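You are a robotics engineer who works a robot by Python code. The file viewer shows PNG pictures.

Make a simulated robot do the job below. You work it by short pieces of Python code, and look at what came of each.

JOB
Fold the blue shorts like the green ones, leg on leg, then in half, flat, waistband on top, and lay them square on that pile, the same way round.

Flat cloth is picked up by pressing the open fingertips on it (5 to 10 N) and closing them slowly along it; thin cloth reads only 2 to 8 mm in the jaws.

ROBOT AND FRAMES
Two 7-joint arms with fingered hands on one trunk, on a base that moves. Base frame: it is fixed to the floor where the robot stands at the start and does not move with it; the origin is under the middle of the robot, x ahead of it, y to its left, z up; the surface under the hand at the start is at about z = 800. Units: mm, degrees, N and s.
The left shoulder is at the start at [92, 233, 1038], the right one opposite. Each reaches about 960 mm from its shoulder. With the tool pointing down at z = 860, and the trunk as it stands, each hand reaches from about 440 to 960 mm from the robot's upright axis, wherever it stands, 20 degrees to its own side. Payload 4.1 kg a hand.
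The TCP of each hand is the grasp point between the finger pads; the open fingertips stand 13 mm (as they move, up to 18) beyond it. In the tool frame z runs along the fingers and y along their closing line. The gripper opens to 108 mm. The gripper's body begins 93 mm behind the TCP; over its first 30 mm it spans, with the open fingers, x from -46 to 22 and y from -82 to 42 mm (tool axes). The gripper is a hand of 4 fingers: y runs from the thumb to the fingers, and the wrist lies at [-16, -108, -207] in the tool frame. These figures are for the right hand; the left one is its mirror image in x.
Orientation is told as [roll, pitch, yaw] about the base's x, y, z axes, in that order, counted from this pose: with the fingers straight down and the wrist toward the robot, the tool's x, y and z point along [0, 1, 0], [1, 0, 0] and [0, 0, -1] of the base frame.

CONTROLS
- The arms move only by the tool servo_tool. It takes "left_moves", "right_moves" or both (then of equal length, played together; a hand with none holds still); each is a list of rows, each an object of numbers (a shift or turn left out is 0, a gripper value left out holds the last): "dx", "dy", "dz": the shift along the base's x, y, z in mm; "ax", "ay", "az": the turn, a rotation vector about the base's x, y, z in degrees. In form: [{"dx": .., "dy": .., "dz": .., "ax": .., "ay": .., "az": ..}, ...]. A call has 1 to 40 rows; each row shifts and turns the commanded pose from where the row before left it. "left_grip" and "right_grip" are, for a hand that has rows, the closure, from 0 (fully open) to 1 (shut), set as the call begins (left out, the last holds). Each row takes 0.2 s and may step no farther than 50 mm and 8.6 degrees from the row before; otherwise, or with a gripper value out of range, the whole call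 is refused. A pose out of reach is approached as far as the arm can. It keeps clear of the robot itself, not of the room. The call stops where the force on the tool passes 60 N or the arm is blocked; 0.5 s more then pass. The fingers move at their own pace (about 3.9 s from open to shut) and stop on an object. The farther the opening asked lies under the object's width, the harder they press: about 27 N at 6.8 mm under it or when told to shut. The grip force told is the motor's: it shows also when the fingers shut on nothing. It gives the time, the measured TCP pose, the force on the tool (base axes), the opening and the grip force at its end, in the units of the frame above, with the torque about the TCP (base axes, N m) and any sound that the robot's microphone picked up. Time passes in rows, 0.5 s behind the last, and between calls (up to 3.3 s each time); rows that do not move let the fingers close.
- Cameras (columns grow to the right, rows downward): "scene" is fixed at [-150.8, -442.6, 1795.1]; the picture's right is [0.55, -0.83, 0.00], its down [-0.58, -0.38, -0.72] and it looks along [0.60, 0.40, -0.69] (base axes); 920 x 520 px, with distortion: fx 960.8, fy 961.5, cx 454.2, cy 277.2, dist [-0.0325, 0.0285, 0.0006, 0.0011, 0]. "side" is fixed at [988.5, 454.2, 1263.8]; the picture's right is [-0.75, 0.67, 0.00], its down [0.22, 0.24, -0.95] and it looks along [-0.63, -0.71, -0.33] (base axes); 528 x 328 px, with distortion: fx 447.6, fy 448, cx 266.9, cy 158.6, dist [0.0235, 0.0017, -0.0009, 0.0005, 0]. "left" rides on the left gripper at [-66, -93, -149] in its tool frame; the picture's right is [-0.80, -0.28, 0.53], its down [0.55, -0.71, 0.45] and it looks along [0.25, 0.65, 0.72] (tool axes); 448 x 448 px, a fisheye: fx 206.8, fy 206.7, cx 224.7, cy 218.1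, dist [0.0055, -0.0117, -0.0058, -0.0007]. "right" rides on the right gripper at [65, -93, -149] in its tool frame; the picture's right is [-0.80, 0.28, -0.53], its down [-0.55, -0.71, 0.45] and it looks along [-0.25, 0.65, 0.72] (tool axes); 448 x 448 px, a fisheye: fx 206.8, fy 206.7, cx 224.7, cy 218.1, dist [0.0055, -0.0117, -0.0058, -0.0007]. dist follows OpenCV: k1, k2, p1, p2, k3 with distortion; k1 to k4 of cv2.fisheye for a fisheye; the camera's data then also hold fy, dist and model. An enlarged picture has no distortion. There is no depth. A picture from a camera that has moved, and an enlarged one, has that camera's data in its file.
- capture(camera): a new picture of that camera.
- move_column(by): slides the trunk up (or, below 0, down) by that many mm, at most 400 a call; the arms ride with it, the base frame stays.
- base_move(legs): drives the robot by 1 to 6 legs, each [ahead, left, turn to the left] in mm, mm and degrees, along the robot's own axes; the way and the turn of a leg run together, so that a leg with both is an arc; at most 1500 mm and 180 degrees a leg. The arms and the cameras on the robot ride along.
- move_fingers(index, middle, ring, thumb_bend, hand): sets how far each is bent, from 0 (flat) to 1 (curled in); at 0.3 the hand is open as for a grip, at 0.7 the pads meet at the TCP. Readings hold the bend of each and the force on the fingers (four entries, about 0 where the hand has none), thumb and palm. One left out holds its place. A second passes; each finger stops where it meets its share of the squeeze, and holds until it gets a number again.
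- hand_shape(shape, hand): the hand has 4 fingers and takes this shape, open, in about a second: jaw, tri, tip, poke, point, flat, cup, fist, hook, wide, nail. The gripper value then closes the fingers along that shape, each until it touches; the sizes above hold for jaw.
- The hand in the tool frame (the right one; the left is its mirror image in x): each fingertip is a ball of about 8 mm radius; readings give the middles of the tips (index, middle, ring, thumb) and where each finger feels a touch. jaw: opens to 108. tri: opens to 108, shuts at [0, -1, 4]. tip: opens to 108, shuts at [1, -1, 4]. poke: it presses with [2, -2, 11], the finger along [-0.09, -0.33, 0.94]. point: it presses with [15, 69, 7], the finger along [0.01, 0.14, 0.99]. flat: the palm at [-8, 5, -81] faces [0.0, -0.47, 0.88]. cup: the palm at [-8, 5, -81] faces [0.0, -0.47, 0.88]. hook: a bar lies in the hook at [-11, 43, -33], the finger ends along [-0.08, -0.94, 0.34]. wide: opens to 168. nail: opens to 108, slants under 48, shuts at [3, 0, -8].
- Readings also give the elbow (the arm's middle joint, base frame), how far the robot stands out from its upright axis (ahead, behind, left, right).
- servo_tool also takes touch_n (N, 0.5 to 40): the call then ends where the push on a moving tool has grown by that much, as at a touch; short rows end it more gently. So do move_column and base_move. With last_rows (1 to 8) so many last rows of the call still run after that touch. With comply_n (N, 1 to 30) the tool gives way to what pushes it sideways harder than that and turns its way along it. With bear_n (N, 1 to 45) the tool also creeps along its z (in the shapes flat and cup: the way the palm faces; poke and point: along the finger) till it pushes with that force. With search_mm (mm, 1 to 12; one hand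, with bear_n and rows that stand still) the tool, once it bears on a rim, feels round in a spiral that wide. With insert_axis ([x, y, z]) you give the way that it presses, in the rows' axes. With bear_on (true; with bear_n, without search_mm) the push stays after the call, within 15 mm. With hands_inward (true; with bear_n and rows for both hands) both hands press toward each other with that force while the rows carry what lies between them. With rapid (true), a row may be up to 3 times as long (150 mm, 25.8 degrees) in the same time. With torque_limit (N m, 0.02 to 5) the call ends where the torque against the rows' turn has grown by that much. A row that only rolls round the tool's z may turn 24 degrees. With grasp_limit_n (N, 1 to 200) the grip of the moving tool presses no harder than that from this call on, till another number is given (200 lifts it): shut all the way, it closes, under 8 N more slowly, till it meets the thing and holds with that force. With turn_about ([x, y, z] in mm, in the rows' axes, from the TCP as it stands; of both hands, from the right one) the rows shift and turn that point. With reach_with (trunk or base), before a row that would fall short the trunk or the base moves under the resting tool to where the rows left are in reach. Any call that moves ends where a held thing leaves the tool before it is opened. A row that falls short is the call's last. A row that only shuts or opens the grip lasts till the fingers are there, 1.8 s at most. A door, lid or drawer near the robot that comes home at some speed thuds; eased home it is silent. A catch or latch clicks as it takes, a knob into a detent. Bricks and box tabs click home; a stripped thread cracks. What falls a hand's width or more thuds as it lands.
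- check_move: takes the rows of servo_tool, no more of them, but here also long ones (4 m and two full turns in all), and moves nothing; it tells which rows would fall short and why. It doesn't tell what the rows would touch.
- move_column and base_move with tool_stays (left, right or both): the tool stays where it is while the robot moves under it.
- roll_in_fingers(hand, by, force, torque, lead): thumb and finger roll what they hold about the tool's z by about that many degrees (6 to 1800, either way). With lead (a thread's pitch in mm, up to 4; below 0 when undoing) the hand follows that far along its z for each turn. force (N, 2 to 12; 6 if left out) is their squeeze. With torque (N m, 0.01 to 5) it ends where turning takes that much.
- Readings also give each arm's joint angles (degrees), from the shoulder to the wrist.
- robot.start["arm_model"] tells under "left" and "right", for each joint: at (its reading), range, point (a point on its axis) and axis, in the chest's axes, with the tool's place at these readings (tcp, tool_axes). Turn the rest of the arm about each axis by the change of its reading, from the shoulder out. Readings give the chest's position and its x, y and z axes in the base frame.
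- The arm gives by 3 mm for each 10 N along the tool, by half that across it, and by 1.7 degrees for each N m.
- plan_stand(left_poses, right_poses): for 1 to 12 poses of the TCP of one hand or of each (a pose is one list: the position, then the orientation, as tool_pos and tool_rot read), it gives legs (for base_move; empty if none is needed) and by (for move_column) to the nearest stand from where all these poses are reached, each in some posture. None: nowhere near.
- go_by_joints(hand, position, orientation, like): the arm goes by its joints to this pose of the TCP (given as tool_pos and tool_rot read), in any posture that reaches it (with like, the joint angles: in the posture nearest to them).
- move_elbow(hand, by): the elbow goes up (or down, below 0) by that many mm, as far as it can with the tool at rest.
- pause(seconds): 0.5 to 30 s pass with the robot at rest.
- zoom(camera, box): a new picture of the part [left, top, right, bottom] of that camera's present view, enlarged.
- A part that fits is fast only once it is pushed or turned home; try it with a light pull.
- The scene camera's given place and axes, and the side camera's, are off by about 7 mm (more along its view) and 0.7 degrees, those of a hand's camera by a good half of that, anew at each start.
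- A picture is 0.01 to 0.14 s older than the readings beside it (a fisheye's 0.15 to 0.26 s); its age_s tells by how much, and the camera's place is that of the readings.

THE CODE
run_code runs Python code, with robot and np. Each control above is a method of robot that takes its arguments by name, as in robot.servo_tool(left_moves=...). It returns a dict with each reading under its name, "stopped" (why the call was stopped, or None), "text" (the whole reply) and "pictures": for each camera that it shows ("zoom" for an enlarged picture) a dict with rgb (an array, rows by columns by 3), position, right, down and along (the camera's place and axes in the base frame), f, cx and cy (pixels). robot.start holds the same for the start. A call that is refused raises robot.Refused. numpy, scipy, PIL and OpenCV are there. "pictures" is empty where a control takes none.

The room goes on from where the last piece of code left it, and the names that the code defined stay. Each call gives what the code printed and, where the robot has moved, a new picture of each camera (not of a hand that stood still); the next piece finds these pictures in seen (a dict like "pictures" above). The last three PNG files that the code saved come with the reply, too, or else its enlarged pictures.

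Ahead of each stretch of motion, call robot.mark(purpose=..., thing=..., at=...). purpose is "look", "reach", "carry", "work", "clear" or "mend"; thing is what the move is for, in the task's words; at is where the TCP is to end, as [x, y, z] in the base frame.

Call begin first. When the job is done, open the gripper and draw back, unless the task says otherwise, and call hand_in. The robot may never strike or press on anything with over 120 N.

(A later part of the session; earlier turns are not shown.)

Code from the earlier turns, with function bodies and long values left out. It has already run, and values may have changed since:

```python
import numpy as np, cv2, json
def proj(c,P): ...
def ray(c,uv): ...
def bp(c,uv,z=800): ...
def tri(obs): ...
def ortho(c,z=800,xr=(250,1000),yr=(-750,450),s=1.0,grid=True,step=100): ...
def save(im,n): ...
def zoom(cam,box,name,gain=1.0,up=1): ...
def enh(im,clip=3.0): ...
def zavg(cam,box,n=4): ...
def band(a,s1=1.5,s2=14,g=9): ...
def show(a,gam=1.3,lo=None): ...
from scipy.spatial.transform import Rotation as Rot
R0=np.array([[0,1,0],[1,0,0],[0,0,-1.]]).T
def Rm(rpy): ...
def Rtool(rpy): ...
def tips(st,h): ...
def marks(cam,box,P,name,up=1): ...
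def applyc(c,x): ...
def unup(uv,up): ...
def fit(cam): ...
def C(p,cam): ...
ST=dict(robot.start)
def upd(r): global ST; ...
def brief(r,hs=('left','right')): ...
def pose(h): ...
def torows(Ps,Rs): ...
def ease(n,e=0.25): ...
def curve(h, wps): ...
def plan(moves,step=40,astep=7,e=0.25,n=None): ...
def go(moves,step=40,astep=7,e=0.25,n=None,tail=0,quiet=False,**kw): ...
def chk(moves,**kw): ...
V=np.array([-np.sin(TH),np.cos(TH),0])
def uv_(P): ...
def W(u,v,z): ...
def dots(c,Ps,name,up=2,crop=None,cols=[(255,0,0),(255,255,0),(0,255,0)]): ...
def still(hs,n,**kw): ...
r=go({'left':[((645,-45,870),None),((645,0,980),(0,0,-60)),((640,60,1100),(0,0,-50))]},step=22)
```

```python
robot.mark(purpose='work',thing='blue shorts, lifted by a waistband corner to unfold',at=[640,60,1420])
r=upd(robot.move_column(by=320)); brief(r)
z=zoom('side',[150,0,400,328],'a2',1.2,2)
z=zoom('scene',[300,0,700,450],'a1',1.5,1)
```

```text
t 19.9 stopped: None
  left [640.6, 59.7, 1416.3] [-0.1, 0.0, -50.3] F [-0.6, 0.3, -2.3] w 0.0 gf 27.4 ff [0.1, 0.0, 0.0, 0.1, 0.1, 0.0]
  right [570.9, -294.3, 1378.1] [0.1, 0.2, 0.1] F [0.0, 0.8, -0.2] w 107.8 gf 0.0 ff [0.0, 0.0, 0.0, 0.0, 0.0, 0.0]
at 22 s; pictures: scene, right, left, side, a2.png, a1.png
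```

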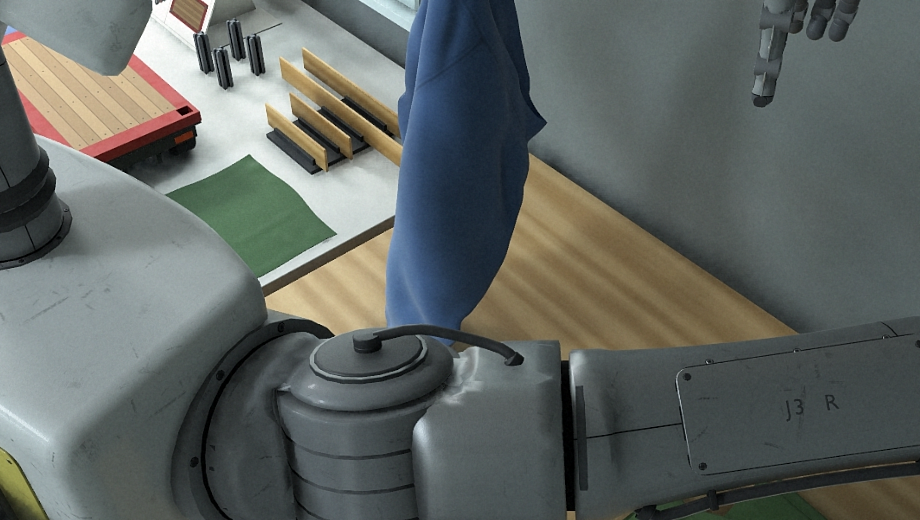

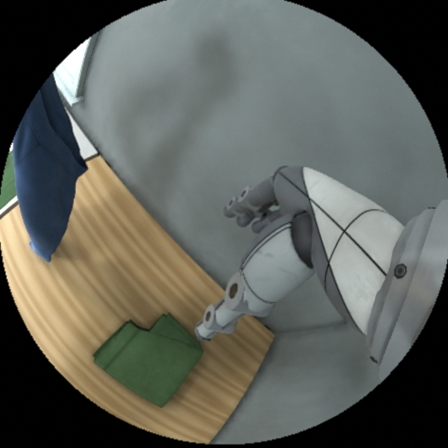

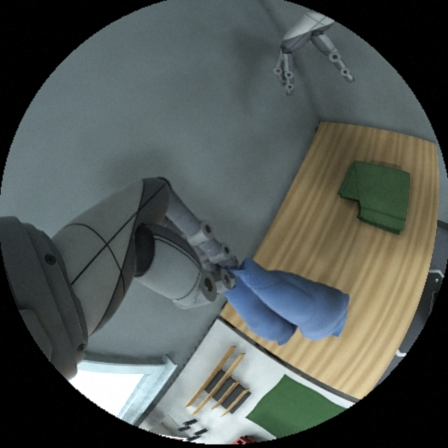

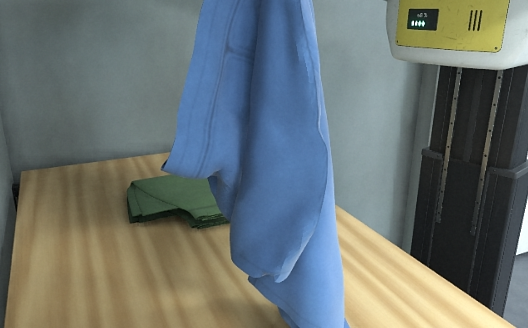

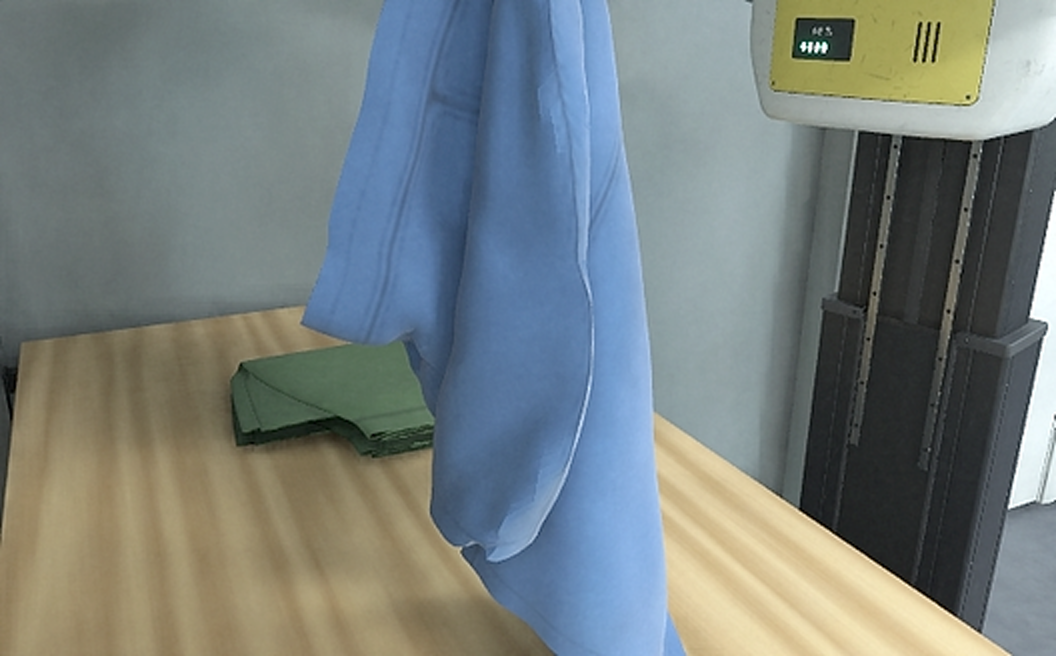

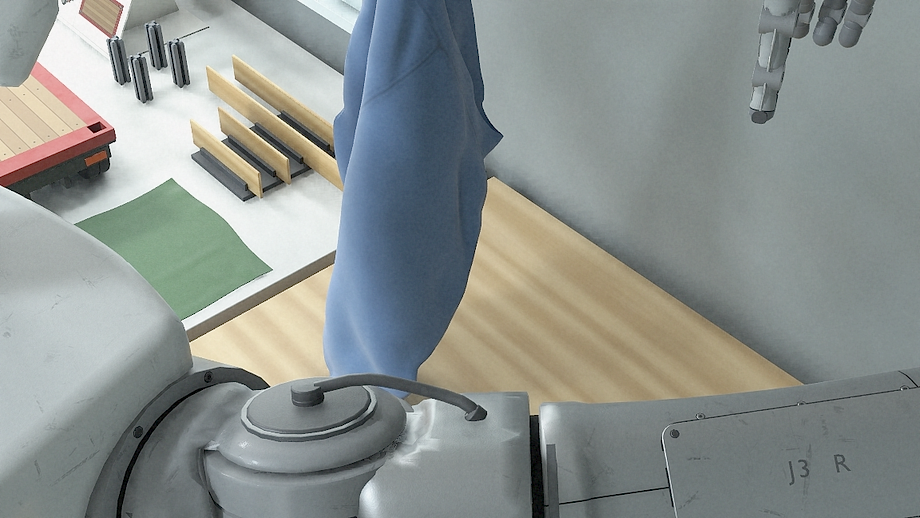

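```python
za=C(zoom('side',[150,100,240,200],'a1',1.1,2),'side')
zb=C(zoom('scene',[490,30,570,190],'a2',1.9,1),'scene')
Rr=seen['right']; save(cv2.resize(show(Rr['rgb'][60:280,0:130].astype(float),1.8),None,fx=4,fy=4,interpolation=cv2.INTER_CUBIC),'a3')
sc=C(seen['scene'],'scene'); sd=C(seen['side'],'side')
print(tri([(sc,(547,122)),(sd,(161,168))]),tri([(Rr,(88,168)),(sd,(161,168))]))
```

```text
(array([ 756.65215273,    8.2234865 , 1086.41445434]), [0.4, 0.4]) (array([ 754.07472301,   10.26199185, 1085.91515017]), [3.6, 3.6])
at 25 s; pictures: a1.png, a2.png, a3.png
```

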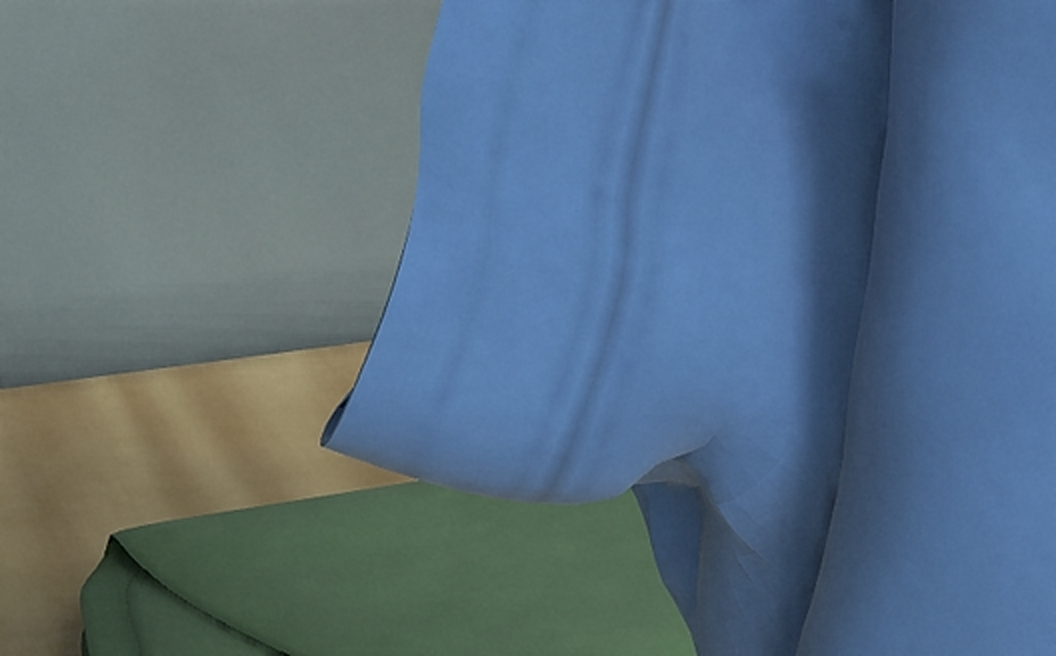

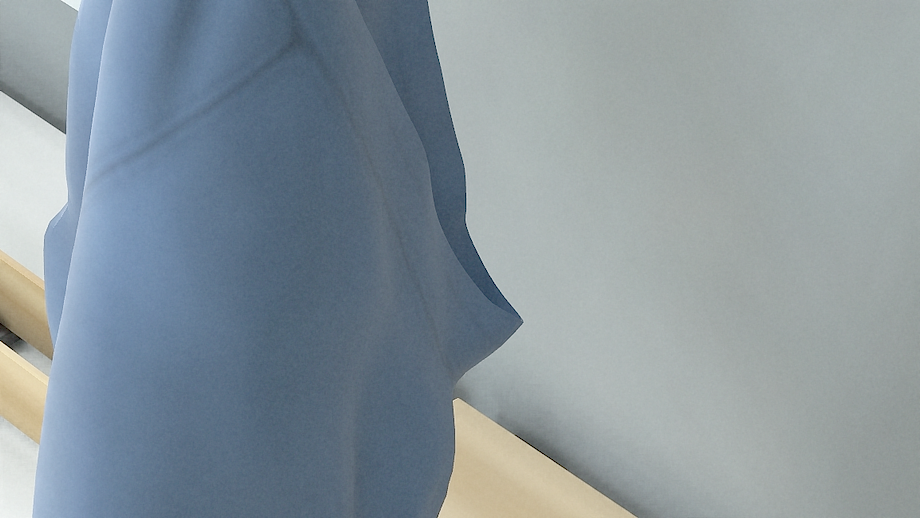

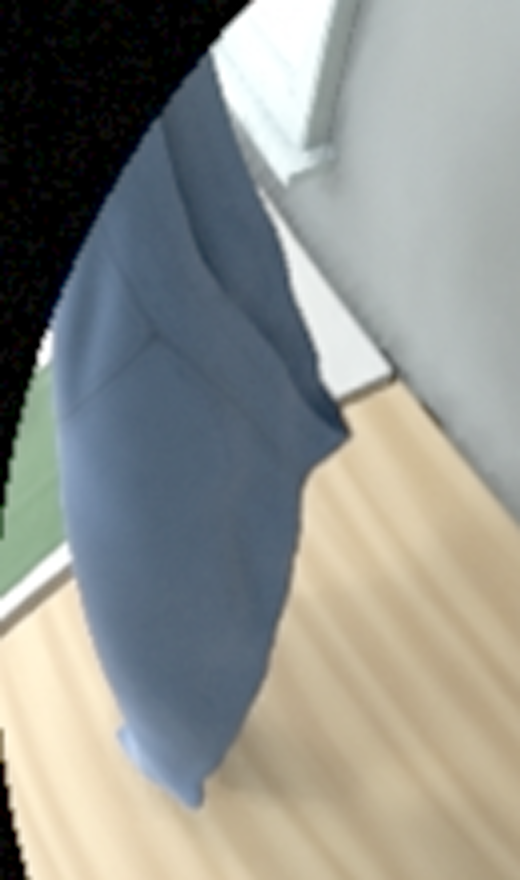

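```python
K,e=tri([(zb,(523,321)),(za,unup((322,443),2))]); print(K,e)
def epi(ca,uva,cb,pts):
    # closest match of a pixel in a to a polyline in b
    pts=np.array(pts,float); best=None
    for i in range(len(pts)-1):
        for t in np.linspace(0,1,40):
            P,e=tri([(ca,uva),(cb,pts[i]*(1-t)+pts[i+1]*t)])
            d=np.linalg.norm(np.cross(P-ca['position'],ray(ca,uva)))
            if best is None or d<best[0]: best=(d,P)
    return np.round(best[1],1),round(best[0],2)
print('seam at band line',tri([(za,unup((548,500),2)),(zb,(453,388))]))
for q in [(400,265),(422,100),(440,5)]:
    print('edge',epi(za,unup(q,2),zb,[(523,321),(490,270),(465,222),(465,165),(440,70),(428,0)]))
print('mid seam near panel',tri([(zb,(296,43)),(Rr,(157/4,60+336/4))]))
def rpy_from(zv,xv):
    z=np.array(zv,float); z/=np.linalg.norm(z); x=np.array(xv,float); x-=z*(x@z); x/=np.linalg.norm(x); y=np.cross(z,x)
    return Rot.from_matrix(np.array([x,y,z]).T@R0.T).as_euler('xyz',degrees=True)
for az in (110,125,140):
  for dn in (0,20):
    a=np.radians(az); d=np.radians(dn); zv=np.array([np.cos(a)*np.cos(d),np.sin(a)*np.cos(d),-np.sin(d)])
    q=rpy_from(zv,(0,0,1)); P=np.array([630,90,1100.]); print(az,dn,np.round(q))
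    chk({'right':[(P-zv*110,q),(P,q)]})
```

```text
[7.49007072e+02 1.47798643e-02 1.08305409e+03] [0.3, 0.3]
seam at band line (array([ 712.44885966,   11.74232998, 1067.21085698]), [2.1, 2.1])
edge (array([ 747.5,   28.2, 1122.4]), np.float64(0.01))
edge (array([ 740. ,   25.7, 1149. ]), np.float64(0.06))
edge (array([ 737.8,   29.7, 1165.4]), np.float64(0.02))
mid seam near panel (array([ 620.95120439,   28.37696261, 1259.30381838]), [0.3, 0.3])
110 0 [90.  0. 20.]
17 right hand would fall short: row 13 (row 13: joint 7 at its end (1 is at the shoulder); short by 25.0 mm and 6.0 degrees; another posture of the arm reaches the last pose; with reach_with the robot looks for a place from which the rows are in reach)
right fingertips at the last pose, as now bent (base frame): [[684.0, 115.0, 1111.0], [685.0, 116.0, 1092.0], [686.0, 112.0, 1074.0], [570.0, 72.0, 1095.0]]
110 20 [70.  0. 20.]
15 every row is in reach
right fingertips at the last pose, as now bent (base frame): [[683.0, 118.0, 1109.0], [686.0, 112.0, 1091.0], [689.0, 103.0, 1076.0], [571.0, 70.0, 1095.0]]
125 0 [90.  0. 35.]
18 right hand would fall short: row 11, 12, 13, 14 (row 11: joint 7 at its end (1 is at the shoulder); short by 21.0 mm and 5.0 degrees; another posture of the arm reaches the last pose; with reach_with the robot looks for a place from which the rows are in reach)
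right fingertips at the last pose, as now bent (base frame): [[675.0, 129.0, 1111.0], [676.0, 130.0, 1092.0], [679.0, 126.0, 1074.0], [577.0, 57.0, 1095.0]]
125 20 [70.  0. 35.]
16 right hand would fall short: row 11, 12 (row 11: joint 7 at its end (1 is at the shoulder); short by 16.0 mm and 3.0 degrees; another posture of the arm reaches the last pose; with reach_with the robot looks for a place from which the rows are in reach)
right fingertips at the last pose, as now bent (base frame): [[674.0, 132.0, 1109.0], [678.0, 127.0, 1091.0], [684.0, 119.0, 1076.0], [578.0, 56.0, 1095.0]]
140 0 [90.  0. 50.]
20 right hand would fall short: row 10, 11, 12, 13, 14, 15 (row 10: joint 7 at its end (1 is at the shoulder); short by 15.0 mm and 4.0 degrees; another posture of the arm reaches the last pose; with reach_with the robot looks for a place from which the rows are in reach)
right fingertips at the last pose, as now bent (base frame): [[664.0, 140.0, 1111.0], [665.0, 141.0, 1092.0], [668.0, 138.0, 1074.0], [587.0, 45.0, 1095.0]]
140 20 [70.  0. 50.]
18 right hand would fall short: row 10, 11, 12, 13, 14 (row 10: joint 7 at its end (1 is at the shoulder); short by 20.0 mm and 4.0 degrees; another posture of the arm reaches the last pose; with reach_with the robot looks for a place from which the rows are in reach)
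right fingertips at the last pose, as now bent (base frame): [[662.0, 142.0, 1109.0], [667.0, 138.0, 1091.0], [675.0, 132.0, 1076.0], [589.0, 44.0, 1095.0]]
at 25 s; pictures: scene, side
```

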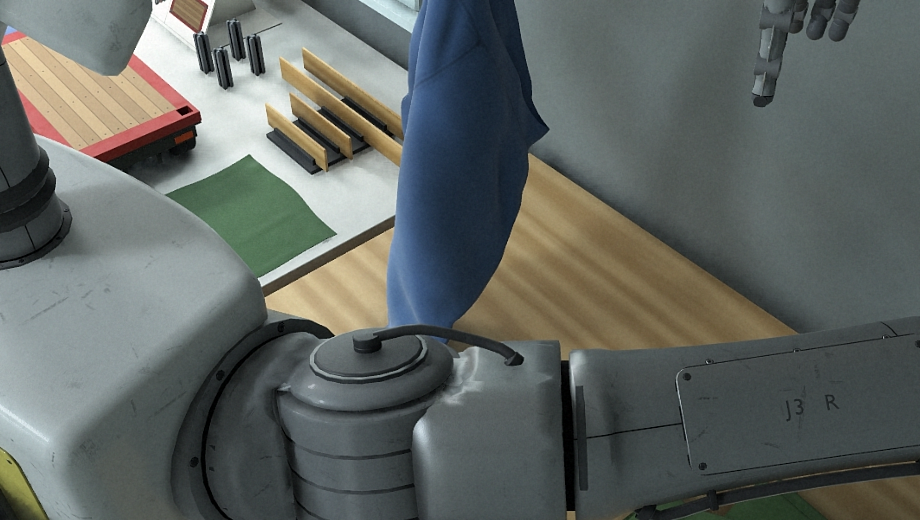

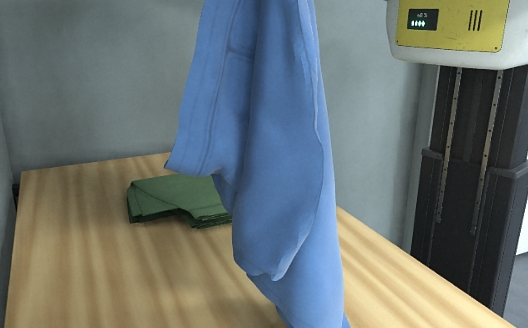

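```python
mv={'left':[((600,130,1416),(0,0,-105))],'right':[((655,-135,1140),(70,0,15))]}
c=chk(mv,step=16,astep=3.5)
if 'every row is in reach' in c['text'] and 'short' not in c['text']:
    robot.mark(purpose='reach',thing='free waistband corner of the blue shorts',at=[622,18,1090])
    r=go(mv,step=16,astep=3.5,e=0.4,right_grip=0.2)
    za=C(zoom('side',[120,60,340,260],'a1',1.1,2),'side')
```

```text
21 every row is in reach
left fingertips at the last pose, as now bent (base frame): [[590.0, 133.0, 1413.0], [605.0, 128.0, 1412.0], [625.0, 123.0, 1417.0], [602.0, 144.0, 1414.0]]
right fingertips at the last pose, as now bent (base frame): [[710.0, -112.0, 1149.0], [713.0, -118.0, 1131.0], [716.0, -128.0, 1116.0], [594.0, -151.0, 1135.0]]
t 31.0 stopped: None
  left [599.2, 129.6, 1416.7] [-0.2, -0.1, -104.8] F [-0.9, -0.9, -2.3] w 0.0 gf 26.8 ff [0.1, 0.0, 0.0, 0.0, 0.0, 0.0]
  right [652.3, -134.6, 1141.6] [69.8, 0.1, 14.9] F [3.1, 3.9, 0.2] w 85.4 gf 0.0 ff [0.0, 0.1, 0.0, 0.1, 0.1, 0.1]
at 31 s; pictures: scene, right, left, side, a1.png
```

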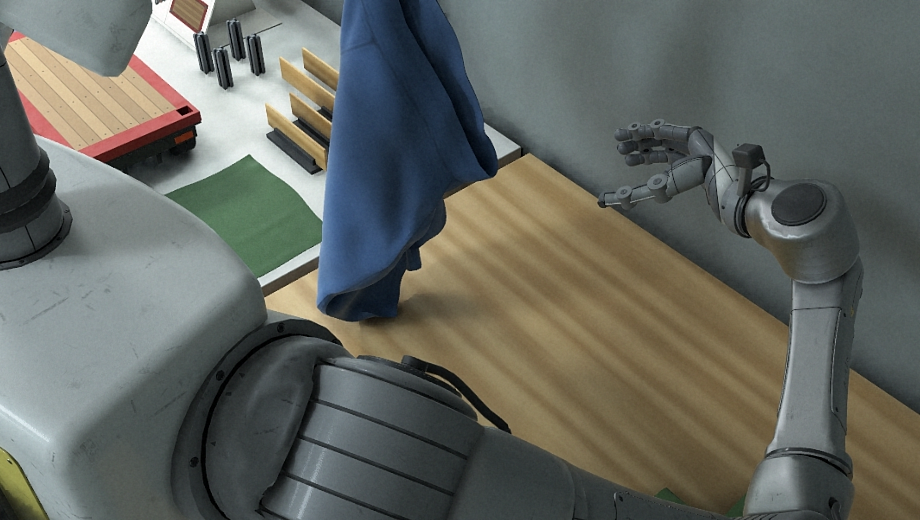

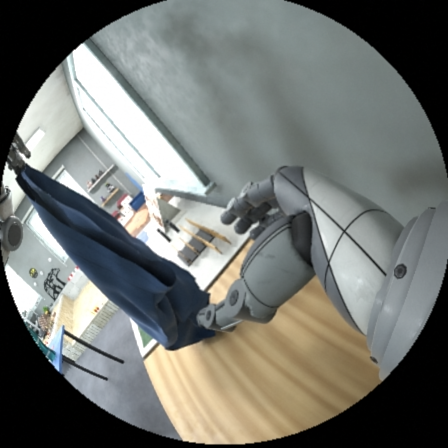

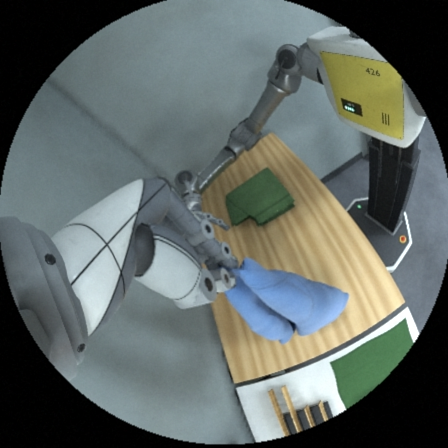

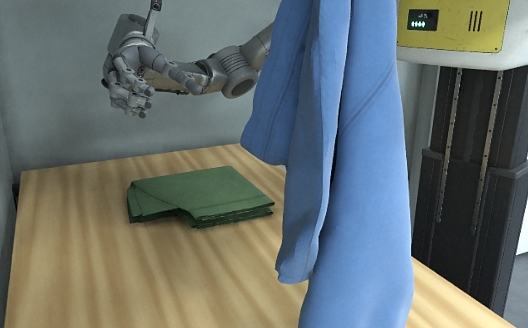

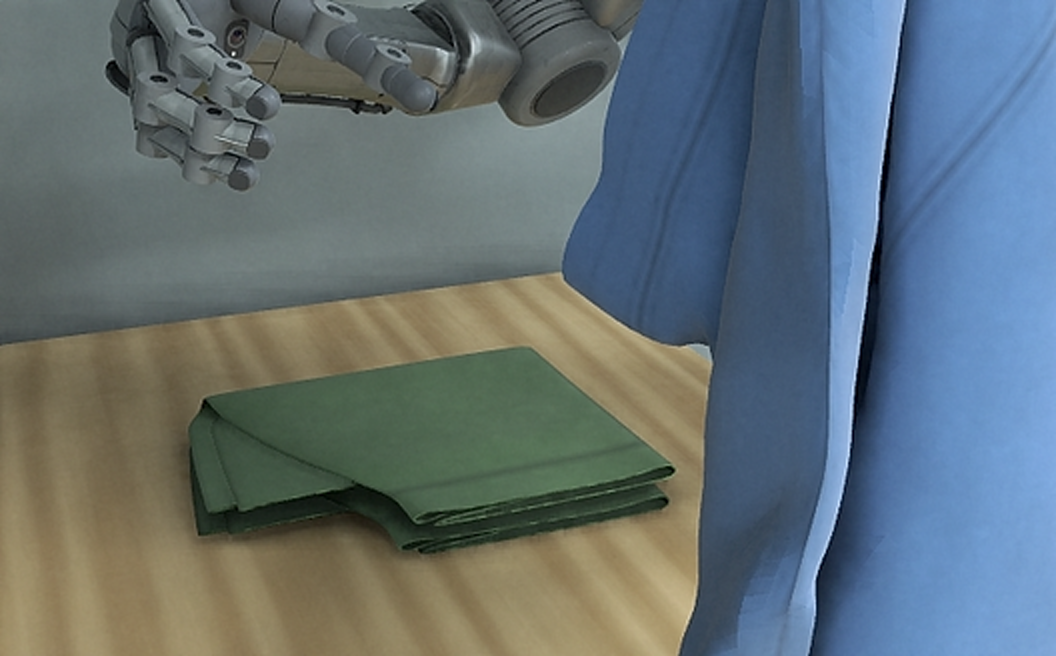

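```python
def bluemask(im):
    a=im.astype(int); return ((a[...,2]>a[...,0]+18)&(a[...,2]>a[...,1]+6)&(a[...,2]>1.25*a[...,0]))
for i in range(4):
    r=robot.capture(camera='scene'); p=r['pictures']['scene']; m=bluemask(p['rgb'])[100:200,400:560]; ys,xs=np.nonzero(m); j=np.argmax(xs+ys*0.7)
    r2=robot.capture(camera='side'); m=bluemask(r2['pictures']['side']['rgb'])[120:170,200:300]; y2,x2=np.nonzero(m); k=np.argmin(x2-0.3*y2)
    print(r.get('clock'),xs[j]+400,ys[j]+100,x2[k]+200,y2[k]+120)
za=C(zoom('side',[215,90,305,180],'a1',1.2,2),'side')
zb=C(zoom('scene',[420,90,520,210],'a2',2.0,1),'scene')
Rr=robot.capture(camera='right')['pictures']['right']; save(cv2.resize(show(Rr['rgb'][230:370,100:270].astype(float),2.2),None,fx=5,fy=5,interpolation=cv2.INTER_CUBIC),'a3')
```

```text
None 494 173 240 142
None 494 173 240 142
None 494 173 240 142
None 494 173 240 142
at 31 s; pictures: a1.png, a2.png, a3.png
```

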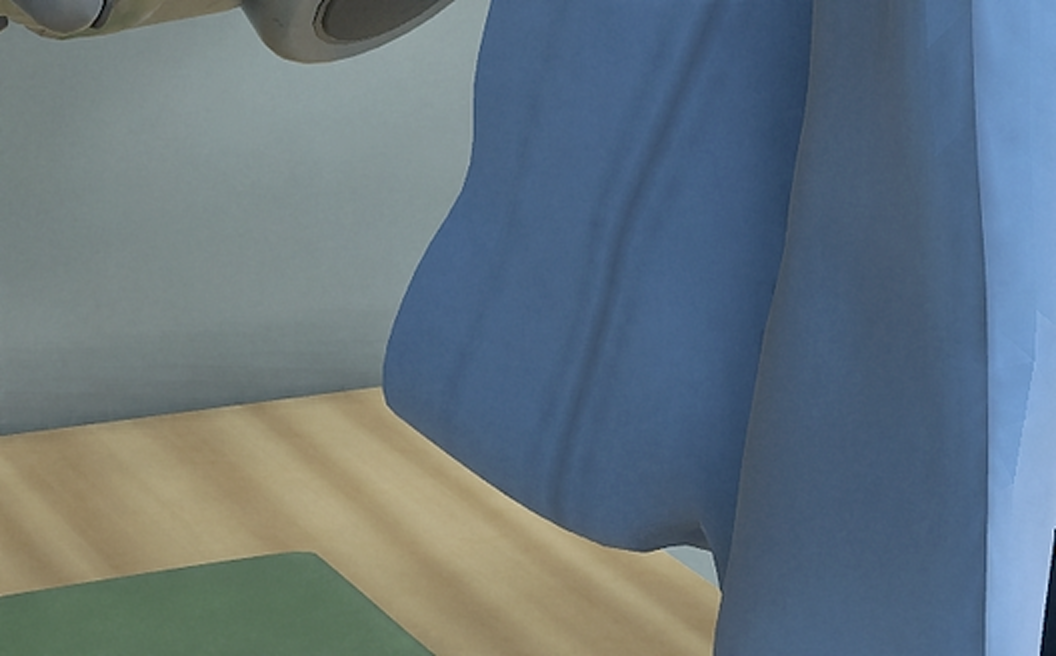

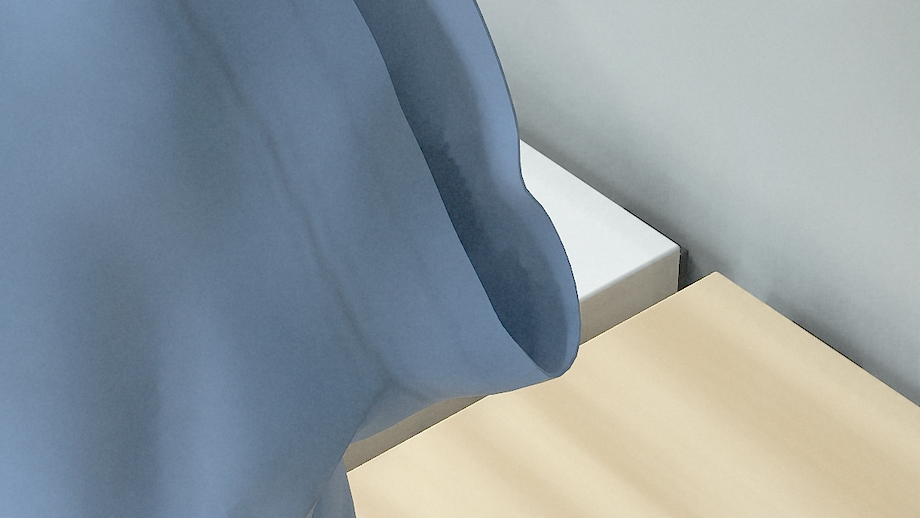

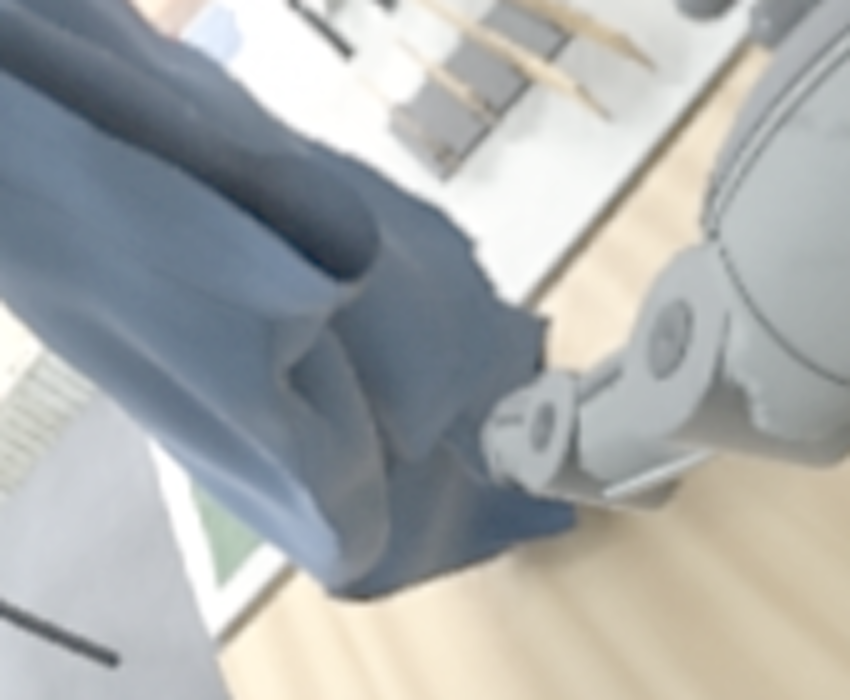

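```python
K,e=tri([(zb,(560,376)),(za,unup((388,403),2))]); print('corner',K,e)
print('corner R cam',tri([(zb,(556,377)),(Rr,(100+345/5,230+284/5))]))
print('far edge kink',tri([(zb,(524,185)),(za,unup((467,185),2))]))
print('seam band',epi(za,unup((558,522),2),zb,[(560,378),(490,395),(400,425),(350,445)]))
print('near edge',epi(zb,(500,318),Rr,[(100+x/5,230+y/5) for x,y in [(340,284),(280,240),(200,185),(100,125),(0,70)]]))
print('near edge',epi(zb,(440,195),Rr,[(100+x/5,230+y/5) for x,y in [(340,284),(280,240),(200,185),(100,125),(0,70)]]))
print('near band bottom',tri([(zb,(388,385)),(Rr,(100+280/5,230+325/5))]))
print(ST['right_elbow'],ST['right_joint angles'])
```

```text
corner [ 630.36125333    4.39812983 1085.09772894] [5.7, 5.7]
corner R cam (array([ 615.44382902,    2.99282994, 1092.37834094]), [0.1, 0.1])
far edge kink (array([ 637.78638746,   28.05309413, 1132.97432661]), [0.3, 0.3])
seam band (array([ 620.2,   31.4, 1068.9]), np.float64(0.0))
near edge (array([ 616. ,   21.7, 1104.5]), np.float64(0.1))
near edge (array([ 615.4,   41.2, 1137.6]), np.float64(0.13))
near band bottom (array([ 594.94665207,   44.00318321, 1082.65742863]), [2.1, 2.1])
[292.0, -453.0, 1102.0] [31.1, 39.2, -17.0, 81.0, -72.8, 56.1, -166.6]
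at 31 s; pictures: none, as the robot has not moved
```

```python
q=(62,0,8); zt=Rtool(q)[:,2]; P=np.array([621,30,1092.])
mv={'right':[(P-zt*70,q),(P,q)]}
c=chk(mv,step=20)
if 'every row is in reach' in c['text']:
    r=go(mv,step=20,e=0.35,right_grip=0.42)
    za=C(zoom('side',[190,70,320,180],'a1',1.2,2),'side')
    zb=C(zoom('scene',[410,80,560,220],'a2',2.0,1),'scene')
```

```text
10 every row is in reach
right fingertips at the last pose, as now bent (base frame): [[671.0, 45.0, 1098.0], [672.0, 36.0, 1081.0], [673.0, 24.0, 1067.0], [571.0, 23.0, 1085.0]]
t 34.3 stopped: None
  right [620.5, 30.7, 1092.3] [62.2, -0.2, 8.1] F [1.9, 3.9, 0.5] w 62.4 gf 0.0 ff [0.0, 0.0, 0.0, 0.0, 0.0, 0.0]
at 34 s; pictures: scene, right, side, a1.png, a2.png
```

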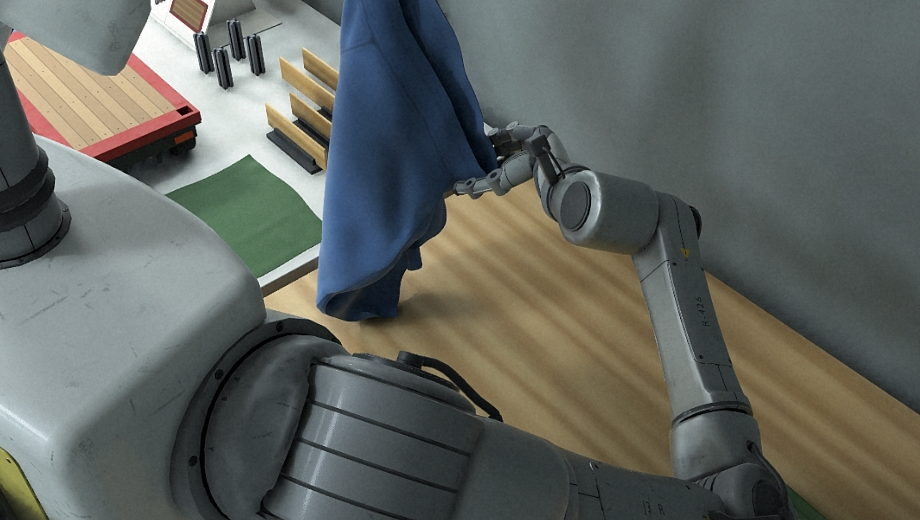

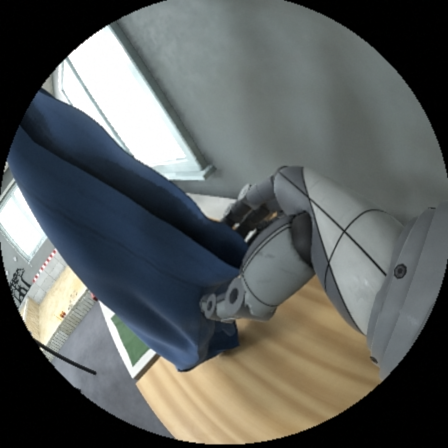

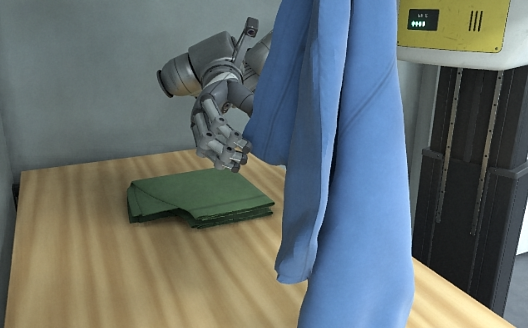

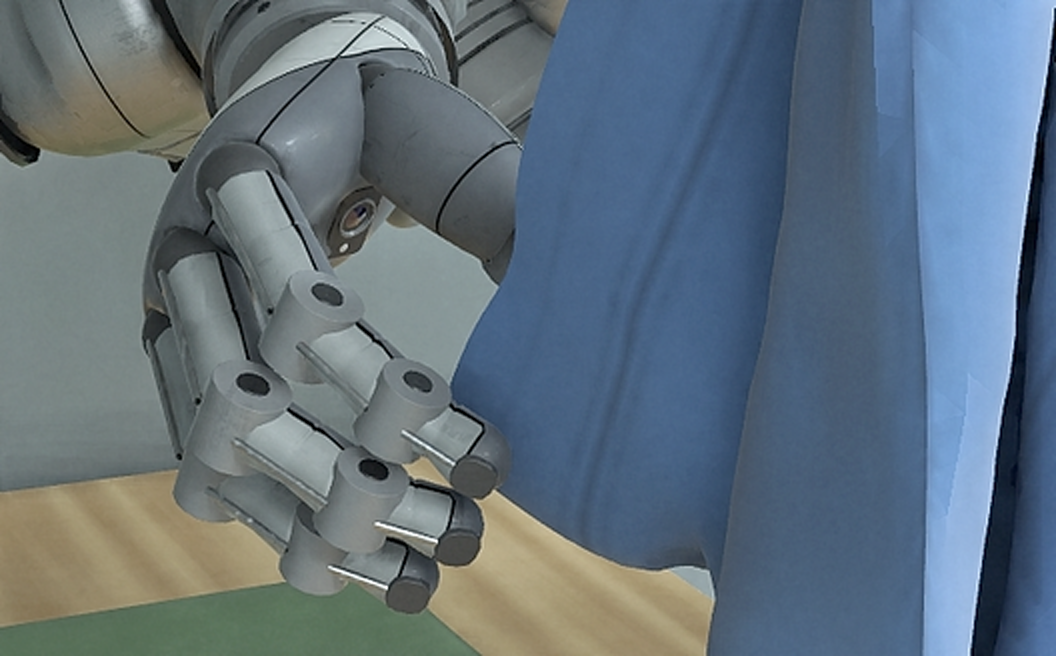

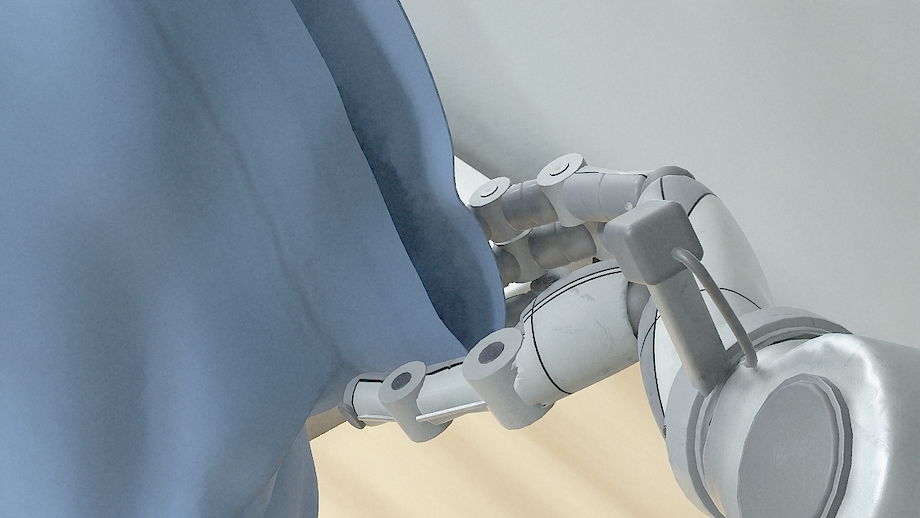

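```python
robot.mark(purpose='work',thing='free waistband corner of the blue shorts',at=[621,30,1092])
r=still(['right'],10,right_grip=1.0)
za=C(zoom('side',[190,70,320,180],'a1',1.2,2),'side')
zb=C(zoom('scene',[410,80,560,220],'a2',2.0,1),'scene')
print(np.linalg.norm(pose('left')[0]-pose('right')[0]))
```

```text
t 39.4 stopped: None
  right [621.2, 30.5, 1092.1] [62.2, -0.2, 8.1] F [1.4, 3.4, 1.7] w 0.0 gf 26.9 ff [0.0, 0.1, 0.0, 0.0, 0.1, 0.1]
340.5896210984711
at 39 s; pictures: scene, right, side, a1.png, a2.png
```

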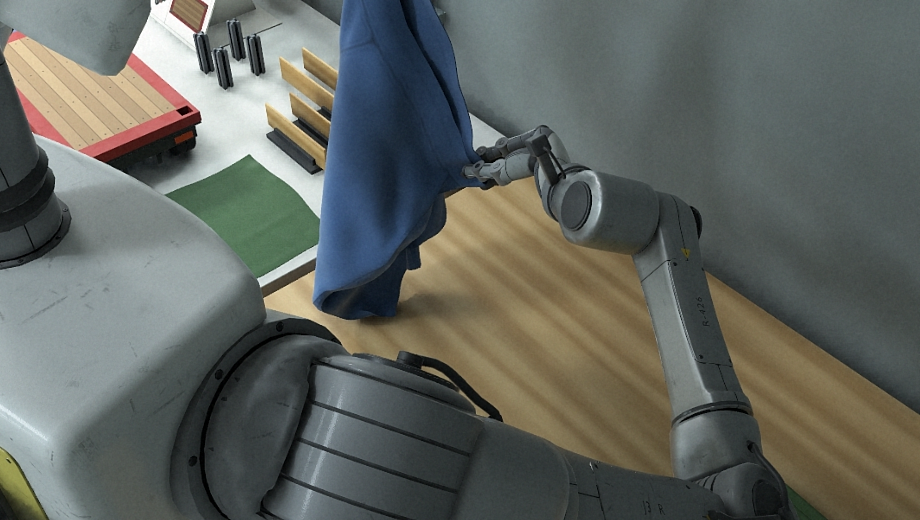

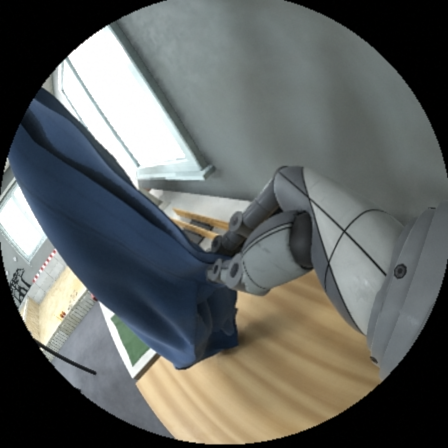

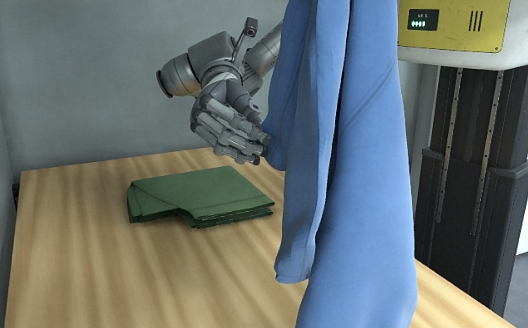

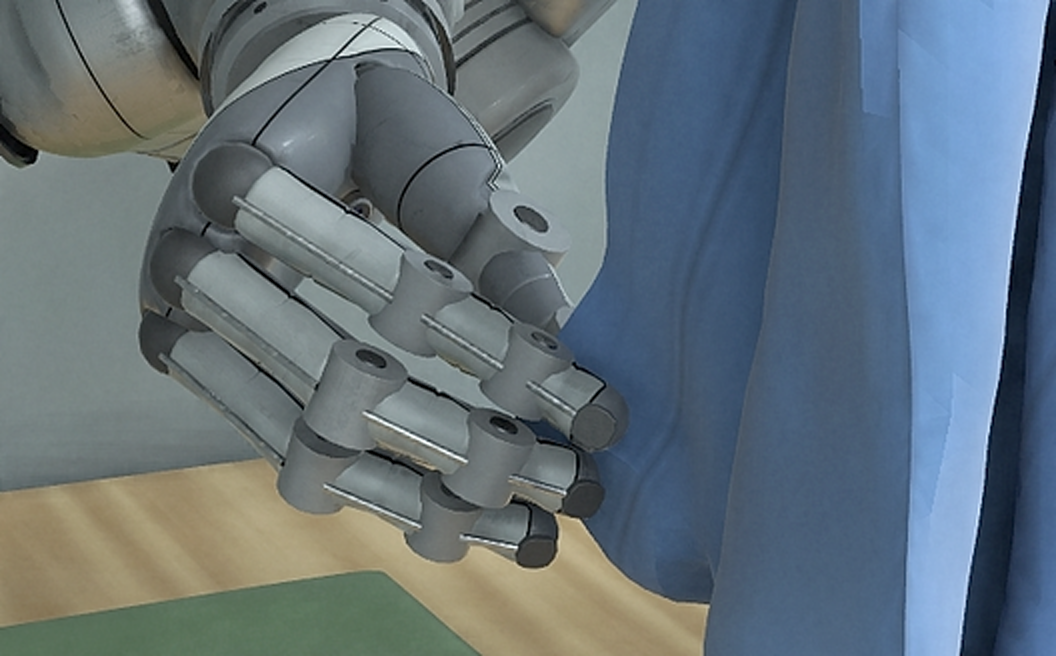

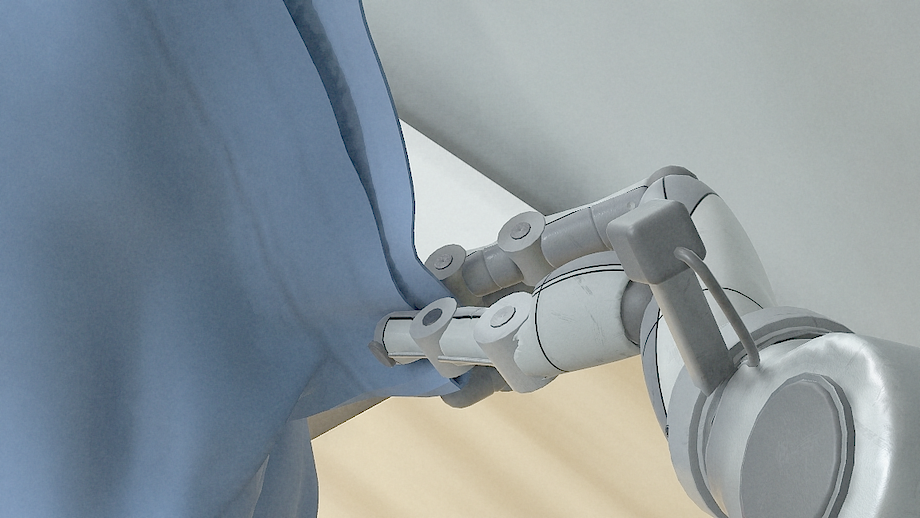

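```python
pl,rl=pose('left'); pr,rr=pose('right')
Lf=W(548,303,1400); d0=(pr-pl)/np.linalg.norm(pr-pl); d1=-V
om=np.arccos(d0@d1); wl=[];wr=[]
for t in np.linspace(0,1,7)[1:]:
    d=(np.sin((1-t)*om)*d0+np.sin(t*om)*d1)/np.sin(om); Lp=pl+(Lf-pl)*t
    wl.append((Lp,(0,0,-105+t*(105-14.4)))); wr.append((Lp+d*(338),(62*(1-t),0,8+t*(-22.4))))
mv={'left':wl,'right':wr}
c=chk(mv,step=24,astep=5)
if 'short' not in c['text']:
    robot.mark(purpose='work',thing='blue shorts, spread by the waistband',at=[float(x) for x in wr[-1][0]])
    r=go(mv,step=24,astep=5,e=0.35)
    za=C(zoom('side',[150,0,528,328],'a1',1.2,2),'side')
```

```text
20 every row is in reach
left fingertips at the last pose, as now bent (base frame): [[605.0, 147.0, 1396.0], [610.0, 164.0, 1395.0], [614.0, 182.0, 1400.0], [594.0, 159.0, 1397.0]]
right fingertips at the last pose, as now bent (base frame): [[525.0, -162.0, 1396.0], [523.0, -179.0, 1394.0], [516.0, -197.0, 1399.0], [511.0, -167.0, 1396.0]]
t 44.3 stopped: None
  left [606.2, 156.4, 1401.4] [0.2, -0.2, -14.6] F [-0.9, -3.0, -0.5] w 0.0 gf 26.8 ff [0.0, 0.0, 0.0, 0.0, 0.0, 0.0]
  right [521.7, -169.9, 1400.3] [-0.1, 0.2, -14.4] F [1.0, 4.3, -1.9] w 0.0 gf 27.1 ff [0.1, 0.1, 0.0, 0.0, 0.0, 0.0]
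at 45 s; pictures: scene, right, left, side, a1.png
```

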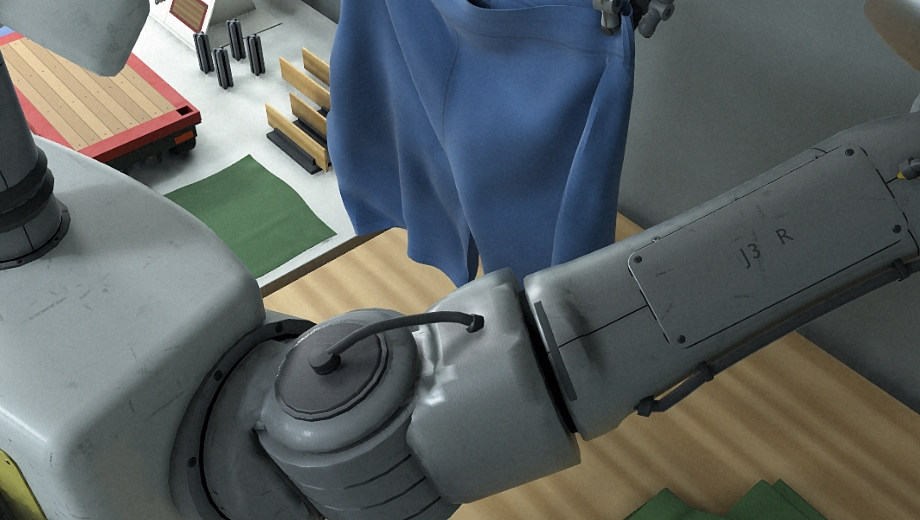

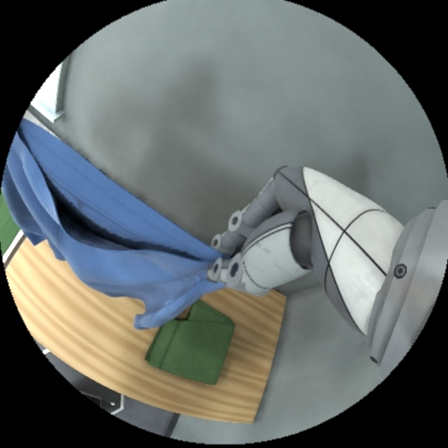

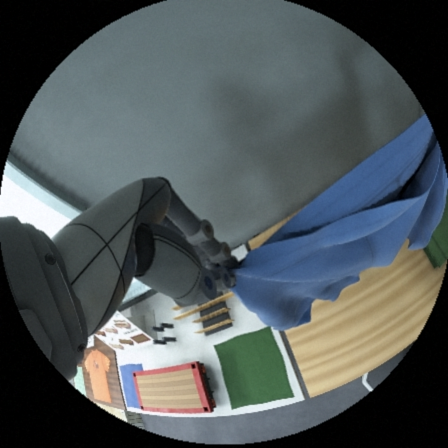

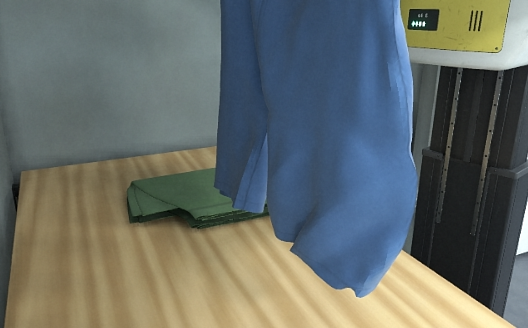

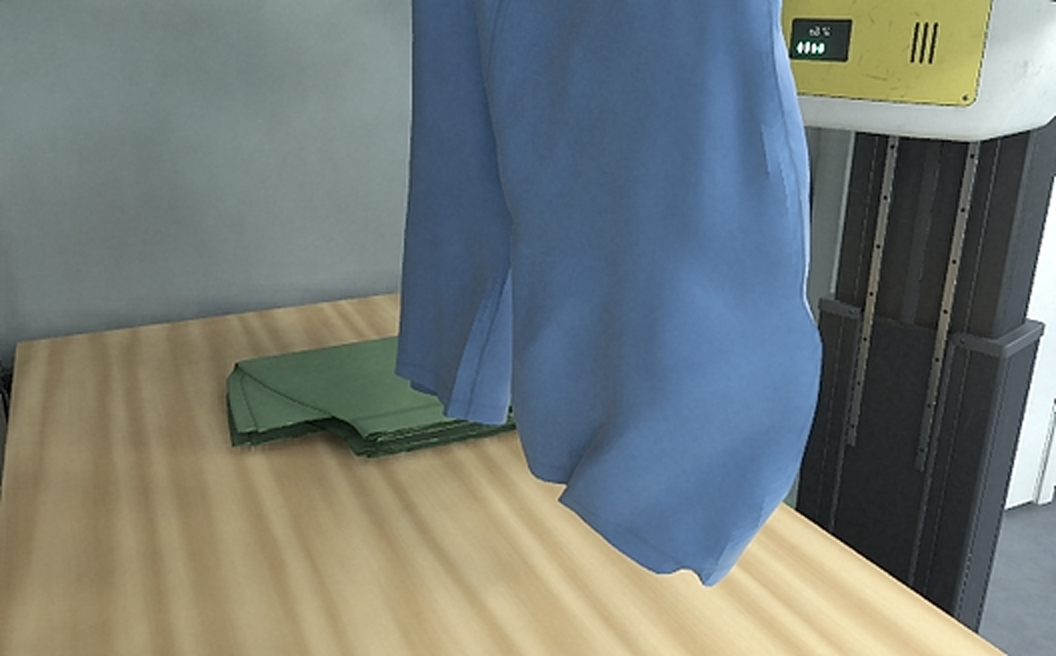

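```python
p=zavg('scene',[520,0,690,130],3); save(band(p['avg'],1.2,14,4),'a1')
p=zavg('scene',[310,0,660,300],3); save(cv2.resize(band(p['avg'],0.8,10,4)[:,130:790],None,fx=1.6,fy=1.6,interpolation=cv2.INTER_CUBIC),'a2')
Rr=robot.capture(camera='right')['pictures']['right']; L=robot.capture(camera='left')['pictures']['left']
save(np.hstack([cv2.resize(show(L['rgb'][100:350,200:448].astype(float),1.2),None,fx=3,fy=3,interpolation=cv2.INTER_CUBIC),cv2.resize(show(Rr['rgb'][100:350,0:248].astype(float),1.2),None,fx=3,fy=3,interpolation=cv2.INTER_CUBIC)]),'a3')
```

```text
at 48 s; pictures: a1.png, a2.png, a3.png
```

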